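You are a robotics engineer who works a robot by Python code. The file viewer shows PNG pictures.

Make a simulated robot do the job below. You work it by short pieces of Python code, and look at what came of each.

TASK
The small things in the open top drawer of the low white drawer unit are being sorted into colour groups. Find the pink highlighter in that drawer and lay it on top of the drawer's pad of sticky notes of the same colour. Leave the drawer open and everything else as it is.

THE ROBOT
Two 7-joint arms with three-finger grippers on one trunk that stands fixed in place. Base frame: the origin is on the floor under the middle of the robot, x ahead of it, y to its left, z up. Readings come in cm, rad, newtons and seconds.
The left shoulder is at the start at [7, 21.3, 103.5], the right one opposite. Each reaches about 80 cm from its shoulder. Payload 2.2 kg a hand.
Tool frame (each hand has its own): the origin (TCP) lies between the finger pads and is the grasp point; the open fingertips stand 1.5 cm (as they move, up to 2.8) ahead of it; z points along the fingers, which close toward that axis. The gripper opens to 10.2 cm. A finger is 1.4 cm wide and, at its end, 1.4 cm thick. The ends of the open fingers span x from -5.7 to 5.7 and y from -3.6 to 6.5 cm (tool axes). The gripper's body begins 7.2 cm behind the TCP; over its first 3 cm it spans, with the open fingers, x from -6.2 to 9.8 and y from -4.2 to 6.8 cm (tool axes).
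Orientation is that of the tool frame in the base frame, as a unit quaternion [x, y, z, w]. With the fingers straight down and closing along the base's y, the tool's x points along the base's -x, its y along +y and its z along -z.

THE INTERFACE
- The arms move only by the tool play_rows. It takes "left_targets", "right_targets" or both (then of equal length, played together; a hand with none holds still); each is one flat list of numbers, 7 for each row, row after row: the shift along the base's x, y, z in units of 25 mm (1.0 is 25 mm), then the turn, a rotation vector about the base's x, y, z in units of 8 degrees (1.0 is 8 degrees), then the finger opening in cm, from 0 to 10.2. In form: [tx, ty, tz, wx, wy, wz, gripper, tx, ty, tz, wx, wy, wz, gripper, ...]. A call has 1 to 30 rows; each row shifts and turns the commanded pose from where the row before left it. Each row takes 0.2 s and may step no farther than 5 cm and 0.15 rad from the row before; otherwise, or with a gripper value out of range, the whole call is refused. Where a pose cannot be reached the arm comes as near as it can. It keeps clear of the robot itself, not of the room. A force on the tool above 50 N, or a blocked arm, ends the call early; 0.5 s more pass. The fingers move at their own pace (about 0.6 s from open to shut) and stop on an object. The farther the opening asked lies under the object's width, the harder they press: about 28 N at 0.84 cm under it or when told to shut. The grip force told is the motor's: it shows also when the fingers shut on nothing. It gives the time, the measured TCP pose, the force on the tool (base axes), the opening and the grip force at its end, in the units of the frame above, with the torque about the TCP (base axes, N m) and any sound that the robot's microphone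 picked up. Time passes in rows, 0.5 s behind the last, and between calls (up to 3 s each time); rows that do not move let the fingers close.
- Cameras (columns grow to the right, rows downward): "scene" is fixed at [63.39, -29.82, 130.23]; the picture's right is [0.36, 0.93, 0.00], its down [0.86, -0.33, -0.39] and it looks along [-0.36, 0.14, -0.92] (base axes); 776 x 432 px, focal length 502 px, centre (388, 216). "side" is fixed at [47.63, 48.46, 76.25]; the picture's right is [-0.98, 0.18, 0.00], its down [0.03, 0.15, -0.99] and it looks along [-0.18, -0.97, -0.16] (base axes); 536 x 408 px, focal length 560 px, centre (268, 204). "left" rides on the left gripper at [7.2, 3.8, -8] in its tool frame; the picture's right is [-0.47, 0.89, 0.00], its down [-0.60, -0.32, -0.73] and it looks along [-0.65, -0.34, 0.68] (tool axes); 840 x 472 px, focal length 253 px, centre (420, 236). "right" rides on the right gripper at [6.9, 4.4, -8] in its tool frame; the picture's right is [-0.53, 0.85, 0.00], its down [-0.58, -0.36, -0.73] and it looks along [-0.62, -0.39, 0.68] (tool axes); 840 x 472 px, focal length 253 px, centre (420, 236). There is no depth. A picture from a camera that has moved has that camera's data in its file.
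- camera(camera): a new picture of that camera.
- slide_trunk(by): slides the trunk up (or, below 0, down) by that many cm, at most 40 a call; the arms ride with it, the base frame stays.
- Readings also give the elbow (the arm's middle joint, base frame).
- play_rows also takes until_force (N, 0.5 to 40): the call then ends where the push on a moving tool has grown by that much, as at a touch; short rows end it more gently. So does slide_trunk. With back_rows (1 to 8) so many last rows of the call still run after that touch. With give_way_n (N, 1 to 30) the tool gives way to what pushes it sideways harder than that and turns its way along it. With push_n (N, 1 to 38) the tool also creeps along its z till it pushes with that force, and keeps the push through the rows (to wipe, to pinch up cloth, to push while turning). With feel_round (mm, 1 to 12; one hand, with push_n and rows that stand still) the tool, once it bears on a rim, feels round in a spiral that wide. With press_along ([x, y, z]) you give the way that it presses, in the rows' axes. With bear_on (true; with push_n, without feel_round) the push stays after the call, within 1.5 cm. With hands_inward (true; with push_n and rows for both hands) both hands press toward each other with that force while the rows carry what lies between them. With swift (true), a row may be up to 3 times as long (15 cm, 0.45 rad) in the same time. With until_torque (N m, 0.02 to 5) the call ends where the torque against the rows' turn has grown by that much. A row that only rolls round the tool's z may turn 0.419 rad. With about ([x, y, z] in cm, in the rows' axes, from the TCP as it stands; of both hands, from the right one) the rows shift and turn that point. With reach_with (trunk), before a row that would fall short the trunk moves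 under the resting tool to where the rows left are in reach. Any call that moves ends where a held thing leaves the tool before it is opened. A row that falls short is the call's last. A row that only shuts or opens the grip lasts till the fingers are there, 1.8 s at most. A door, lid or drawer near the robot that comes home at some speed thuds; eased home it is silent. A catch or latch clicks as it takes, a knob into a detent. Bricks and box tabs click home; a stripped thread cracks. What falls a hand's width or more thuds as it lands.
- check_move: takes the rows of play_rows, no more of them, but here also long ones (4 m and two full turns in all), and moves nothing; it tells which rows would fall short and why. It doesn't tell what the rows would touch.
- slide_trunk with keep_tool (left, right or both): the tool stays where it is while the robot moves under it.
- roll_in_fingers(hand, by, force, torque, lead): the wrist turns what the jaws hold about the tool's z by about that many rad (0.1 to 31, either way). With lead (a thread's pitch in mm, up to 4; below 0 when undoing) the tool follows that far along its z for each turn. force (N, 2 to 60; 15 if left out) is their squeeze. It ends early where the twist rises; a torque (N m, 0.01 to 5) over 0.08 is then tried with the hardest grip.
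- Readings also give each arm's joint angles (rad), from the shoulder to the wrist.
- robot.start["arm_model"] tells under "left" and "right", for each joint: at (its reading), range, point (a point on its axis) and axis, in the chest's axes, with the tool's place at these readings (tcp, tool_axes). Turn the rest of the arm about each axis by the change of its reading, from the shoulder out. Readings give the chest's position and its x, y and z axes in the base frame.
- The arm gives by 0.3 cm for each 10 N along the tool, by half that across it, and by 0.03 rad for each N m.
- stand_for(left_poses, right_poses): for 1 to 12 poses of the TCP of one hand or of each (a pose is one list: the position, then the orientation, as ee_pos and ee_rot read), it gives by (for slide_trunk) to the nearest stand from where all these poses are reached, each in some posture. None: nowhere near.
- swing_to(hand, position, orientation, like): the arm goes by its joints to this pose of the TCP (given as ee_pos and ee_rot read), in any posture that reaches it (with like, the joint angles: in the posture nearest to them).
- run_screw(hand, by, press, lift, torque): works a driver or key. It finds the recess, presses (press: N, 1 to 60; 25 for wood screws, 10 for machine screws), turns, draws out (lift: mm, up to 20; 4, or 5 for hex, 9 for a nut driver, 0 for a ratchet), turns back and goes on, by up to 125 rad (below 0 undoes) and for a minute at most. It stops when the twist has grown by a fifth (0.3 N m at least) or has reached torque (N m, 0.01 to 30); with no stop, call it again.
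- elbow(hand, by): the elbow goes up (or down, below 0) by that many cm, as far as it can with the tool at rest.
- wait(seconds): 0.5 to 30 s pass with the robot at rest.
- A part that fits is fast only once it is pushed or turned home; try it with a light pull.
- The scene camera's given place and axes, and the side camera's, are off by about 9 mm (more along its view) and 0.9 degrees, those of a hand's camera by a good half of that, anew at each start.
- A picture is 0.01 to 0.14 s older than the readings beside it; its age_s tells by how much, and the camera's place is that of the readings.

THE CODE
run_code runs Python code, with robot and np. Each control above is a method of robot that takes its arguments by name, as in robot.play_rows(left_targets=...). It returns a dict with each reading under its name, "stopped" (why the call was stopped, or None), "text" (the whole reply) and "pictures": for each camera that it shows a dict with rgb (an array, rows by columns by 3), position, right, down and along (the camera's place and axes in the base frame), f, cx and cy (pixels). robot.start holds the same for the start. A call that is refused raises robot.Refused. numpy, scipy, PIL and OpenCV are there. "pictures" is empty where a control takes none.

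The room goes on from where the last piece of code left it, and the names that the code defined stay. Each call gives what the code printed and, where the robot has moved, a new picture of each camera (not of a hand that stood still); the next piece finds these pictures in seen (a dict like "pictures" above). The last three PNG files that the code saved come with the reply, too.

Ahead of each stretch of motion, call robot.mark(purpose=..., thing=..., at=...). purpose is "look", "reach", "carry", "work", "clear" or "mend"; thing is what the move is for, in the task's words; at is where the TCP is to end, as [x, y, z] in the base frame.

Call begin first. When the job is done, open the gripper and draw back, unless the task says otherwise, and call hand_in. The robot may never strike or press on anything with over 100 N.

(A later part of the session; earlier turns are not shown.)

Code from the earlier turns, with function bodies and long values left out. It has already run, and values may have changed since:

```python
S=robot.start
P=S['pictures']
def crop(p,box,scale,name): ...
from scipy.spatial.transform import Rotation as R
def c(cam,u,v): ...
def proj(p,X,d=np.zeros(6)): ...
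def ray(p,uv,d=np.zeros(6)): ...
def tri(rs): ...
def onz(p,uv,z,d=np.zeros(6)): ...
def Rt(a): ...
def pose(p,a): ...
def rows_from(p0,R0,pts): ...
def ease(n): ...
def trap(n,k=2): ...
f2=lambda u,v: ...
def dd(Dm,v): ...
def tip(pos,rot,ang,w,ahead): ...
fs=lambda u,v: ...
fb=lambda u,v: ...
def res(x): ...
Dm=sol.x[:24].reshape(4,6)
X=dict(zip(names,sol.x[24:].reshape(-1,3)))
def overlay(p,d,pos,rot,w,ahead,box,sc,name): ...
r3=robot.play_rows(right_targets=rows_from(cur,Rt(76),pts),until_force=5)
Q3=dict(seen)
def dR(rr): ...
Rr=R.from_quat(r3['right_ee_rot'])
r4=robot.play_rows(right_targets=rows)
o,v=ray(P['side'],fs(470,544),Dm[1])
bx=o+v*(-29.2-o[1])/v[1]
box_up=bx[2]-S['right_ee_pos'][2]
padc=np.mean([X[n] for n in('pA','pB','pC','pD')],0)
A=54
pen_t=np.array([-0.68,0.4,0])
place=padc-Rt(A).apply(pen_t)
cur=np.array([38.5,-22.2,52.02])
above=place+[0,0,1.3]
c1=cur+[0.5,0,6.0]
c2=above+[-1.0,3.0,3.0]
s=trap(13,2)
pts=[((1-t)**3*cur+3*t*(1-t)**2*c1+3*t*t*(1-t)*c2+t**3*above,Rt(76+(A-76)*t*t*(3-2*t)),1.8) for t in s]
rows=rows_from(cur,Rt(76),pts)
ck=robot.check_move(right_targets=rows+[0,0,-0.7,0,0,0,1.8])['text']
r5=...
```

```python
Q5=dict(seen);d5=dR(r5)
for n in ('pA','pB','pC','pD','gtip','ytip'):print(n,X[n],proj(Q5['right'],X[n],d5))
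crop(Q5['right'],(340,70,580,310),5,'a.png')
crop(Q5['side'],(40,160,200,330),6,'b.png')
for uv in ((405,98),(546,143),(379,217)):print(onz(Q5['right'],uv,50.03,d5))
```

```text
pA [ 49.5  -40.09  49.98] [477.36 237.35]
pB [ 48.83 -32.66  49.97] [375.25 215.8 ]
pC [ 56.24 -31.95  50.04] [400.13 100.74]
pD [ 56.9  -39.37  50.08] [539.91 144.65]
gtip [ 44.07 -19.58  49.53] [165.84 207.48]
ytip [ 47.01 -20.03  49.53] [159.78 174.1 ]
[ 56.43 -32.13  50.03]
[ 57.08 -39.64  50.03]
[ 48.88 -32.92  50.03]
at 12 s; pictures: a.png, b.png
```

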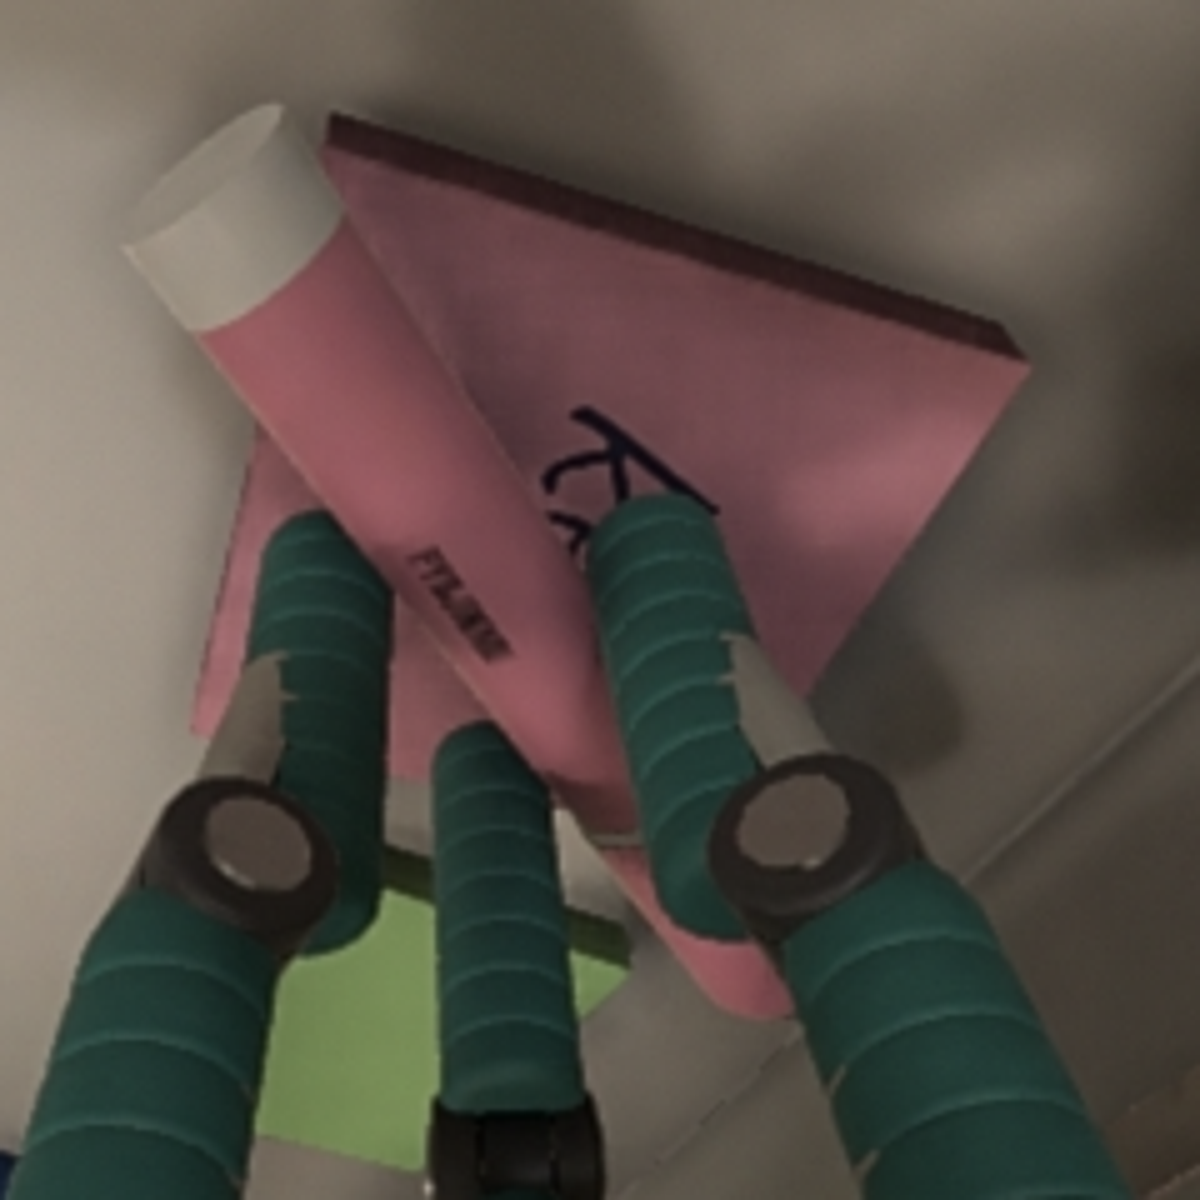

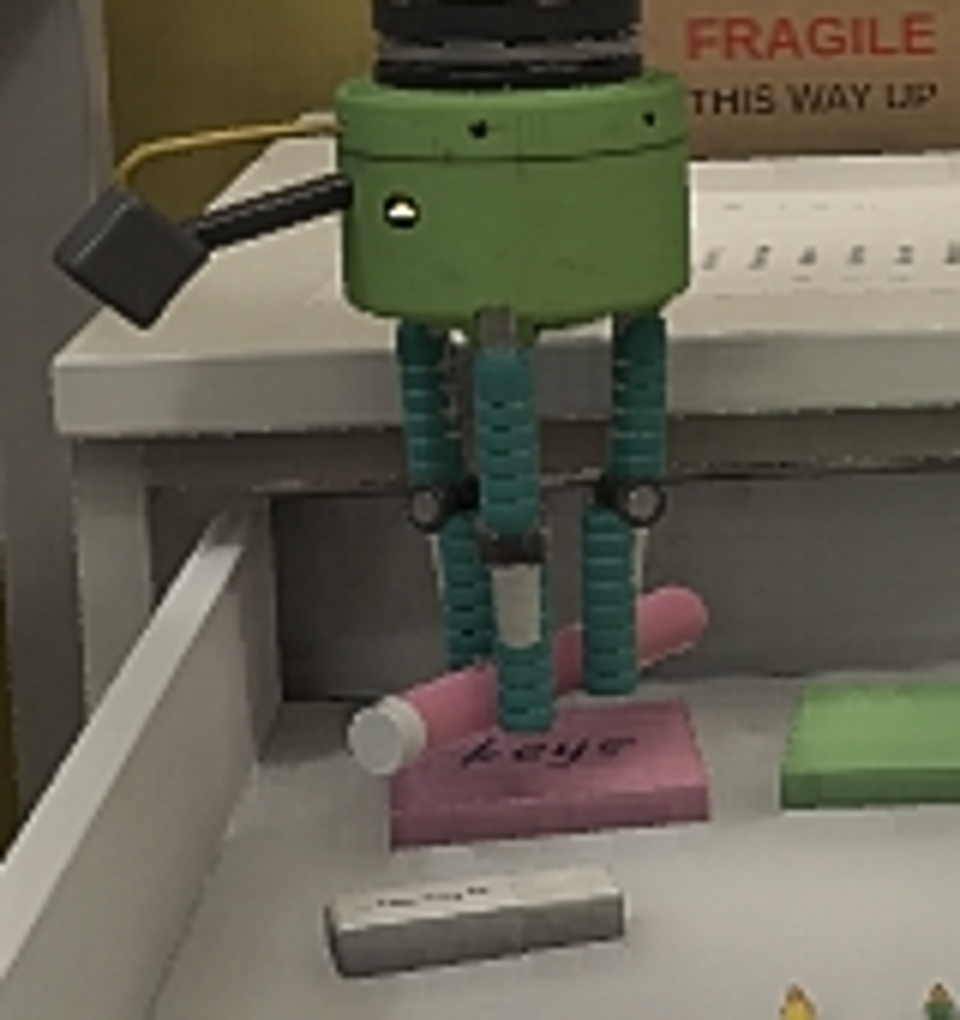

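```python
robot.mark(purpose="carry",thing="pink highlighter",at=[53.05,-35.2,52.95])
rows=[]
for i,dz in enumerate((.35,.3,.2,.15,.12,.1,.1,.1,.1)):
    rows+=[0.02 if i<2 else 0,-0.02 if i<2 else 0,-dz/2.5,0,0,0,1.8]
r6=robot.play_rows(right_targets=rows,until_force=2.0);print(r6['stopped']);print(r6['text'])
```

```text
stopped in row 9 (right hand): the force on the tool changed by as much as was asked; the commanded pose now lies on the row's line, as far along as the tool got
time: 14.7
left_ee_pos: [34.85, -1.1, 76.54]
left_ee_rot: [0.0, 1.0, 0.001, -0.001]
left_ft_force: [-0.3, -0.1, -0.2]
left_moment: [0.04, 0.04, 0.0]
left_width: 10.03
left_grip_force: 0.0
left_joint angles: [0.965, 0.194, -1.176, 1.995, 1.087, -2.011, 1.569]
left_elbow: [32.7, 24.42, 86.99]
right_ee_pos: [53.15, -35.24, 52.95]
right_ee_rot: [0.89, 0.456, -0.002, 0.001]
right_ft_force: [-0.3, 0.3, -0.2]
right_moment: [0.02, -0.05, -0.01]
right_width: 2.21
right_grip_force: 17.0
right_joint angles: [0.677, 0.386, -0.361, 0.716, 0.532, -1.342, 2.122]
right_elbow: [26.62, -31.64, 83.04]
right joints allow a turn about the tool's z of: [1.047, -5.236]
trunk travel left (down, up): [-57.3, 36.7]
chest position: [0.05, 0.04, 103.56]
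chest axes: [[1.0, 0.0, 0.0], [0.0, 1.0, 0.0], [0.0, 0.0, 1.0]]
stopped in row 9 (right hand): the force on the tool changed by as much as was asked; the commanded pose now lies on the row's line, as far along as the tool got
at 15 s; pictures: scene, right, side
```

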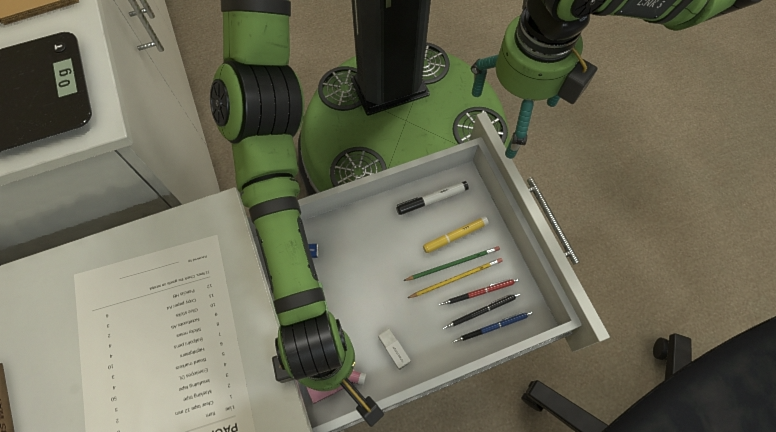

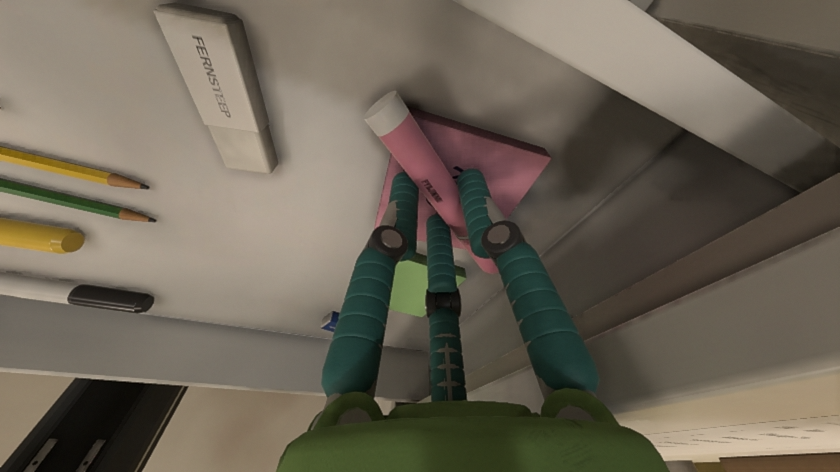

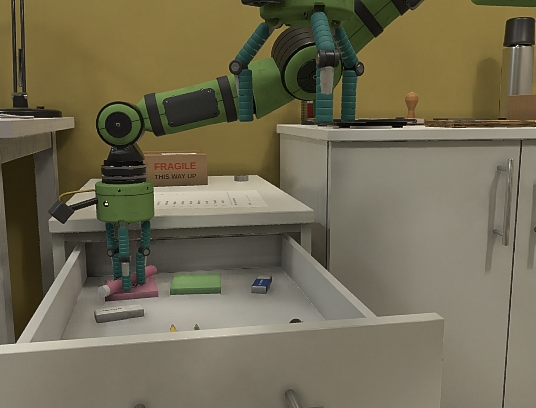

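```python
robot.mark(purpose="clear",thing="pink highlighter",at=[53.15,-35.24,52.95])
rows=[]
for w in (2.2,2.6,3.1,3.9,4.9):rows+=[0,0,0,0,0,0,w]
r7=robot.play_rows(right_targets=rows);print(r7['stopped']);print(r7['text'])
crop(robot.camera(camera='side')['pictures']['side'],(70,230,200,330),8,'a.png')
```

```text
None
time: 16.4
left_ee_pos: [34.85, -1.11, 76.55]
left_ee_rot: [0.0, 1.0, 0.0, 0.0]
left_ft_force: [-0.2, 0.1, 0.2]
left_mean force: [-0.05, -0.02, 0.0]
left_moment: [0.02, 0.0, 0.02]
left_width: 10.03
left_grip_force: 0.1
left_joint angles: [0.965, 0.194, -1.176, 1.995, 1.087, -2.011, 1.569]
left_elbow: [32.49, 24.55, 87.2]
right_ee_pos: [53.13, -35.25, 52.94]
right_ee_rot: [0.89, 0.456, -0.002, 0.001]
right_ft_force: [-0.7, 0.7, 0.4]
right_mean force: [-0.11, 0.02, -0.02]
right_moment: [0.01, -0.05, 0.02]
right_width: 4.64
right_grip_force: 0.1
right_joint angles: [0.677, 0.387, -0.361, 0.716, 0.532, -1.342, 2.124]
right_elbow: [26.62, -31.64, 83.04]
right joints allow a turn about the tool's z of: [1.047, -5.236]
trunk travel left (down, up): [-57.3, 36.7]
chest position: [0.05, 0.04, 103.57]
chest axes: [[1.0, 0.0, 0.0], [0.0, 1.0, 0.0], [0.0, 0.0, 1.0]]
at 16 s; pictures: scene, right, side, a.png
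```

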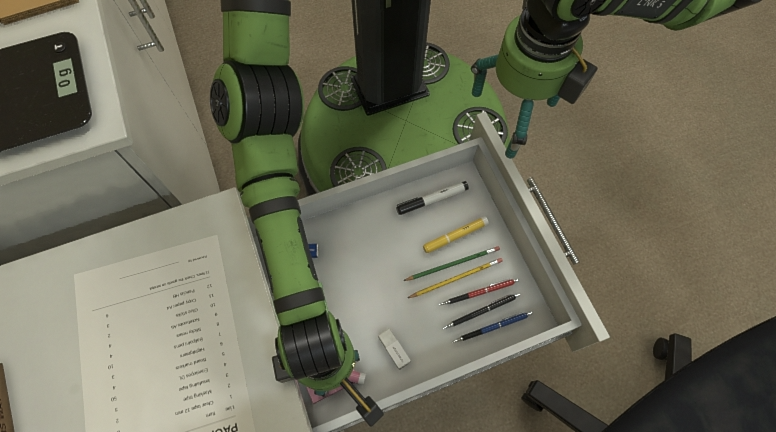

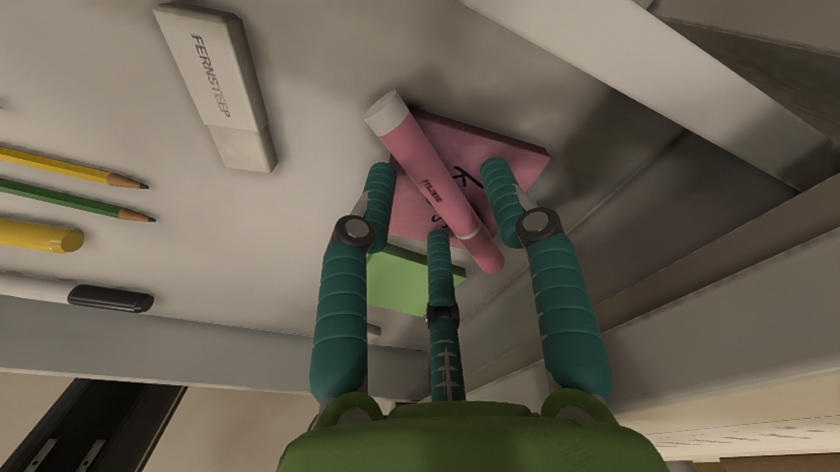

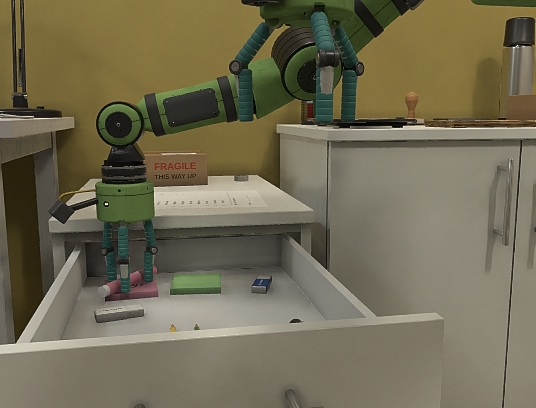

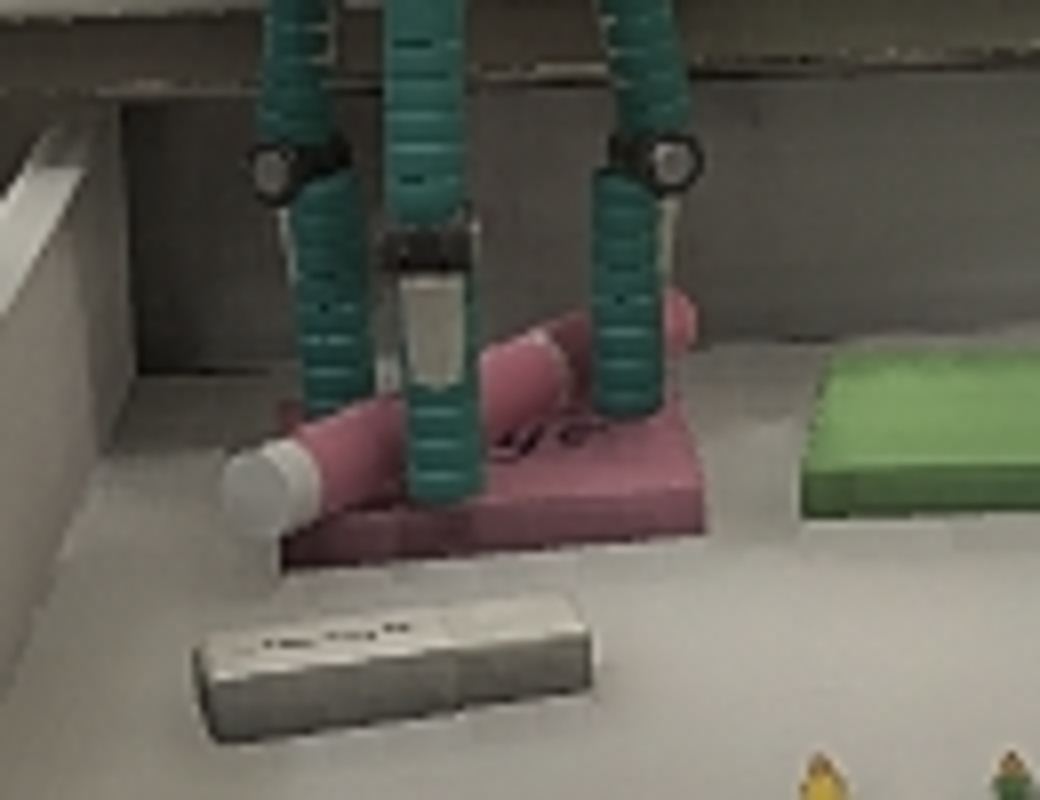

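```python
cur=np.array(r7['right_ee_pos'])
offs=[((0,0,.6),4.9),((0,0,1.8),4.9),((-.1,.1,3.5),4.9),((-.7,.8,5.7),4.9),((-1.9,1.9,8.0),4.9),((-3.6,3.3,10.2),5.8),((-5.6,4.7,12.1),7.2),((-7.5,5.9,13.6),8.6),((-8.8,6.7,14.5),10),((-9.4,7.0,15),10)]
rows=rows_from(cur,Rt(A),[(cur+o,Rt(A),w) for o,w in offs])
ck=robot.check_move(right_targets=rows)['text'];print(ck)
if 'every row' in ck:
    robot.mark(purpose="clear",thing="pink highlighter",at=(cur+offs[-1][0]).tolist())
    r8=robot.play_rows(right_targets=rows);print(r8['stopped']);print(r8['text'])
    F=robot.camera(camera='scene')['pictures']['scene']
    crop(F,(200,90,640,432),3,'a.png')
    crop(robot.camera(camera='side')['pictures']['side'],(70,230,330,350),5,'b.png')
```

```text
every row is in reach
None
time: 19.0
left_ee_pos: [34.85, -1.11, 76.55]
left_ee_rot: [0.0, 1.0, 0.0, -0.001]
left_ft_force: [0.3, 0.5, 0.3]
left_moment: [0.04, -0.03, 0.06]
left_width: 10.03
left_grip_force: 0.1
left_joint angles: [0.965, 0.194, -1.175, 1.995, 1.089, -2.012, 1.569]
left_elbow: [32.51, 24.44, 87.29]
right_ee_pos: [43.74, -28.28, 68.21]
right_ee_rot: [0.89, 0.456, -0.001, 0.0]
right_ft_force: [-0.5, -0.5, 0.3]
right_moment: [0.01, -0.04, -0.01]
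right_width: 9.8
right_grip_force: 0.0
right_joint angles: [0.353, 0.531, -0.234, 1.833, 0.642, -2.014, 2.56]
right_elbow: [18.75, -36.11, 79.65]
right joints allow a turn about the tool's z of: [0.349, -5.934]
trunk travel left (down, up): [-57.3, 36.7]
chest position: [0.11, 0.04, 103.49]
chest axes: [[1.0, 0.0, 0.0], [0.0, 1.0, 0.0], [0.0, 0.0, 1.0]]
at 19 s; pictures: scene, right, side, a.png, b.png
```

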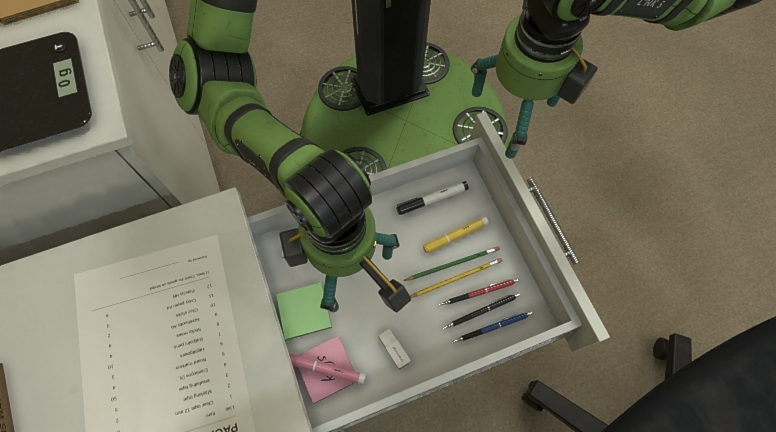

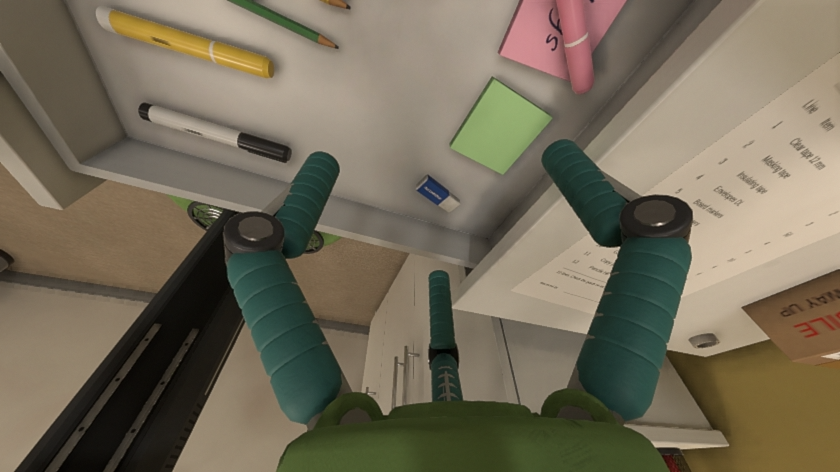

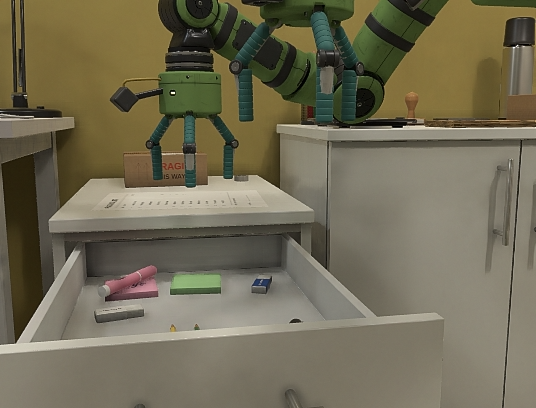

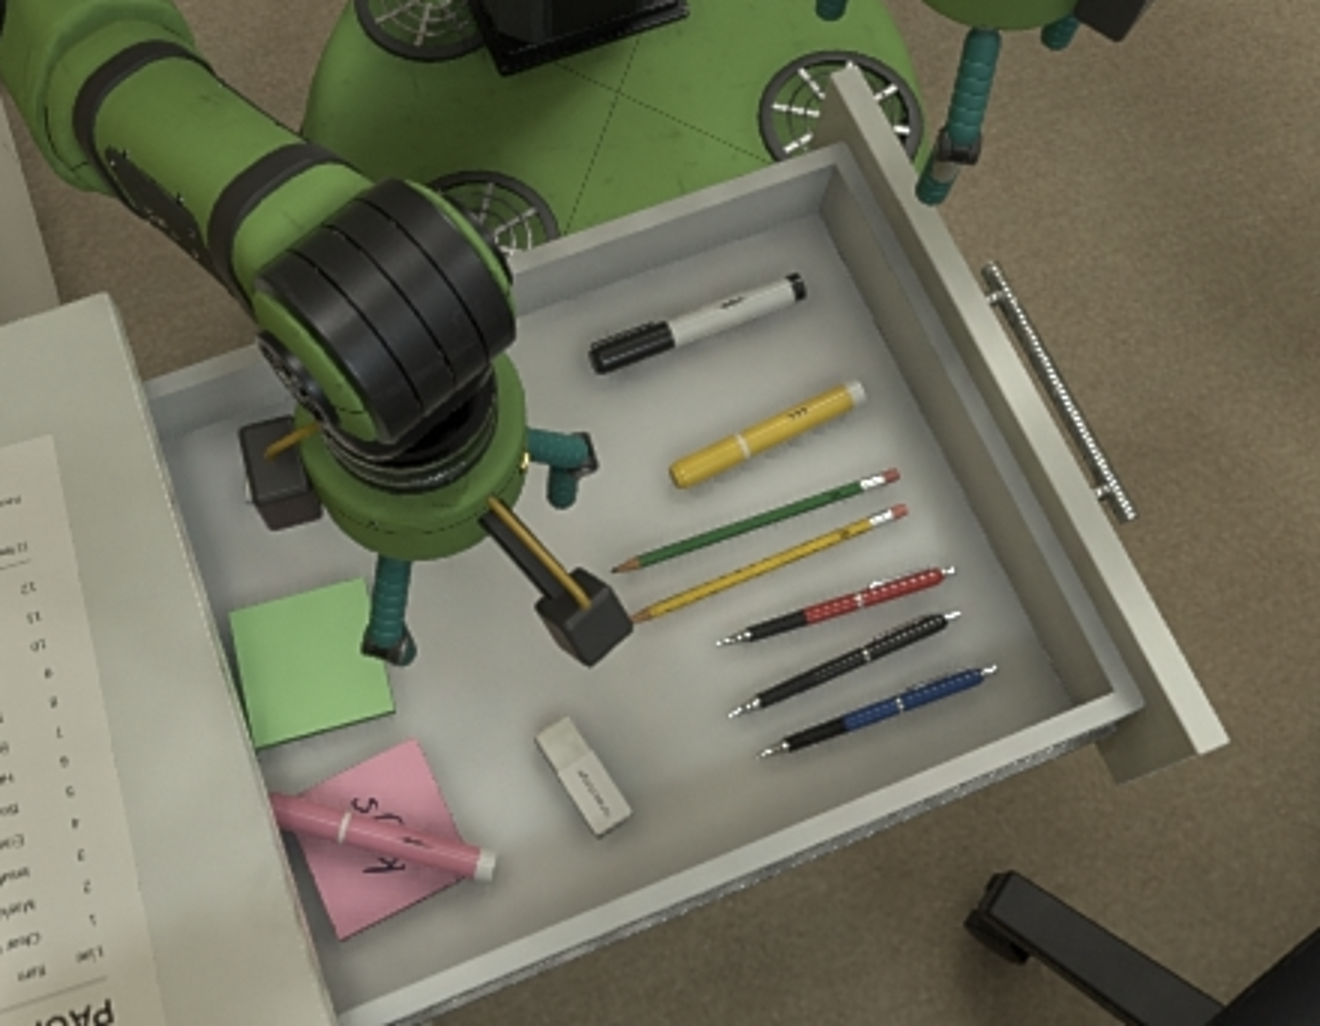

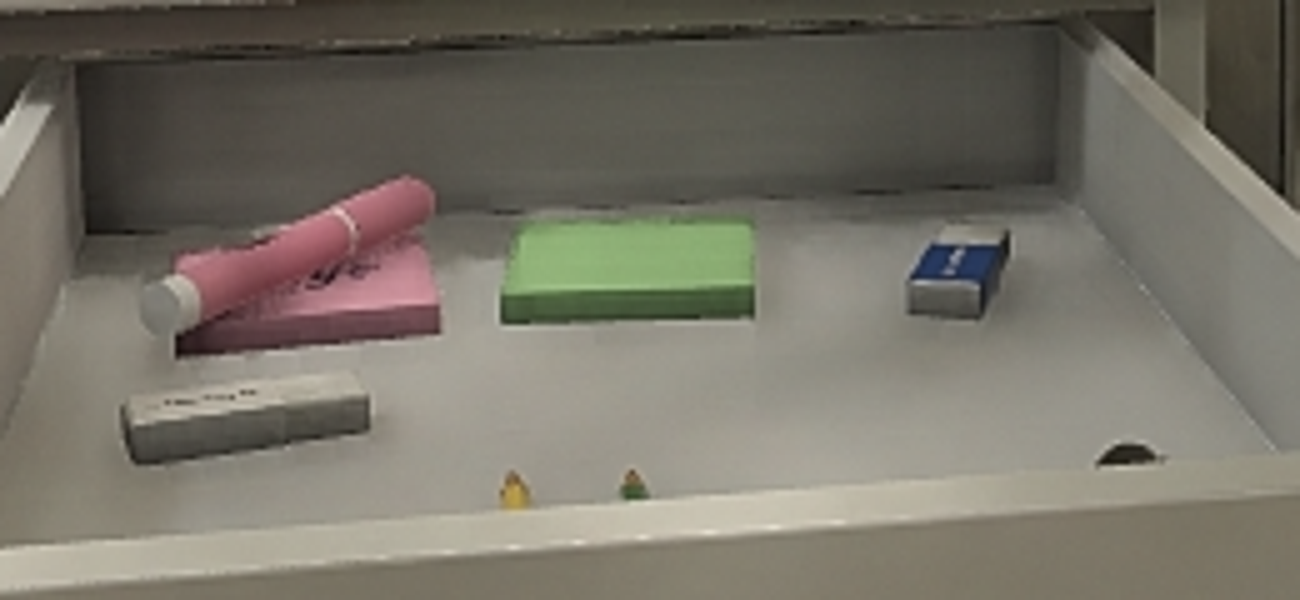

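Request:
hand_in()

```text
Handed in.
```

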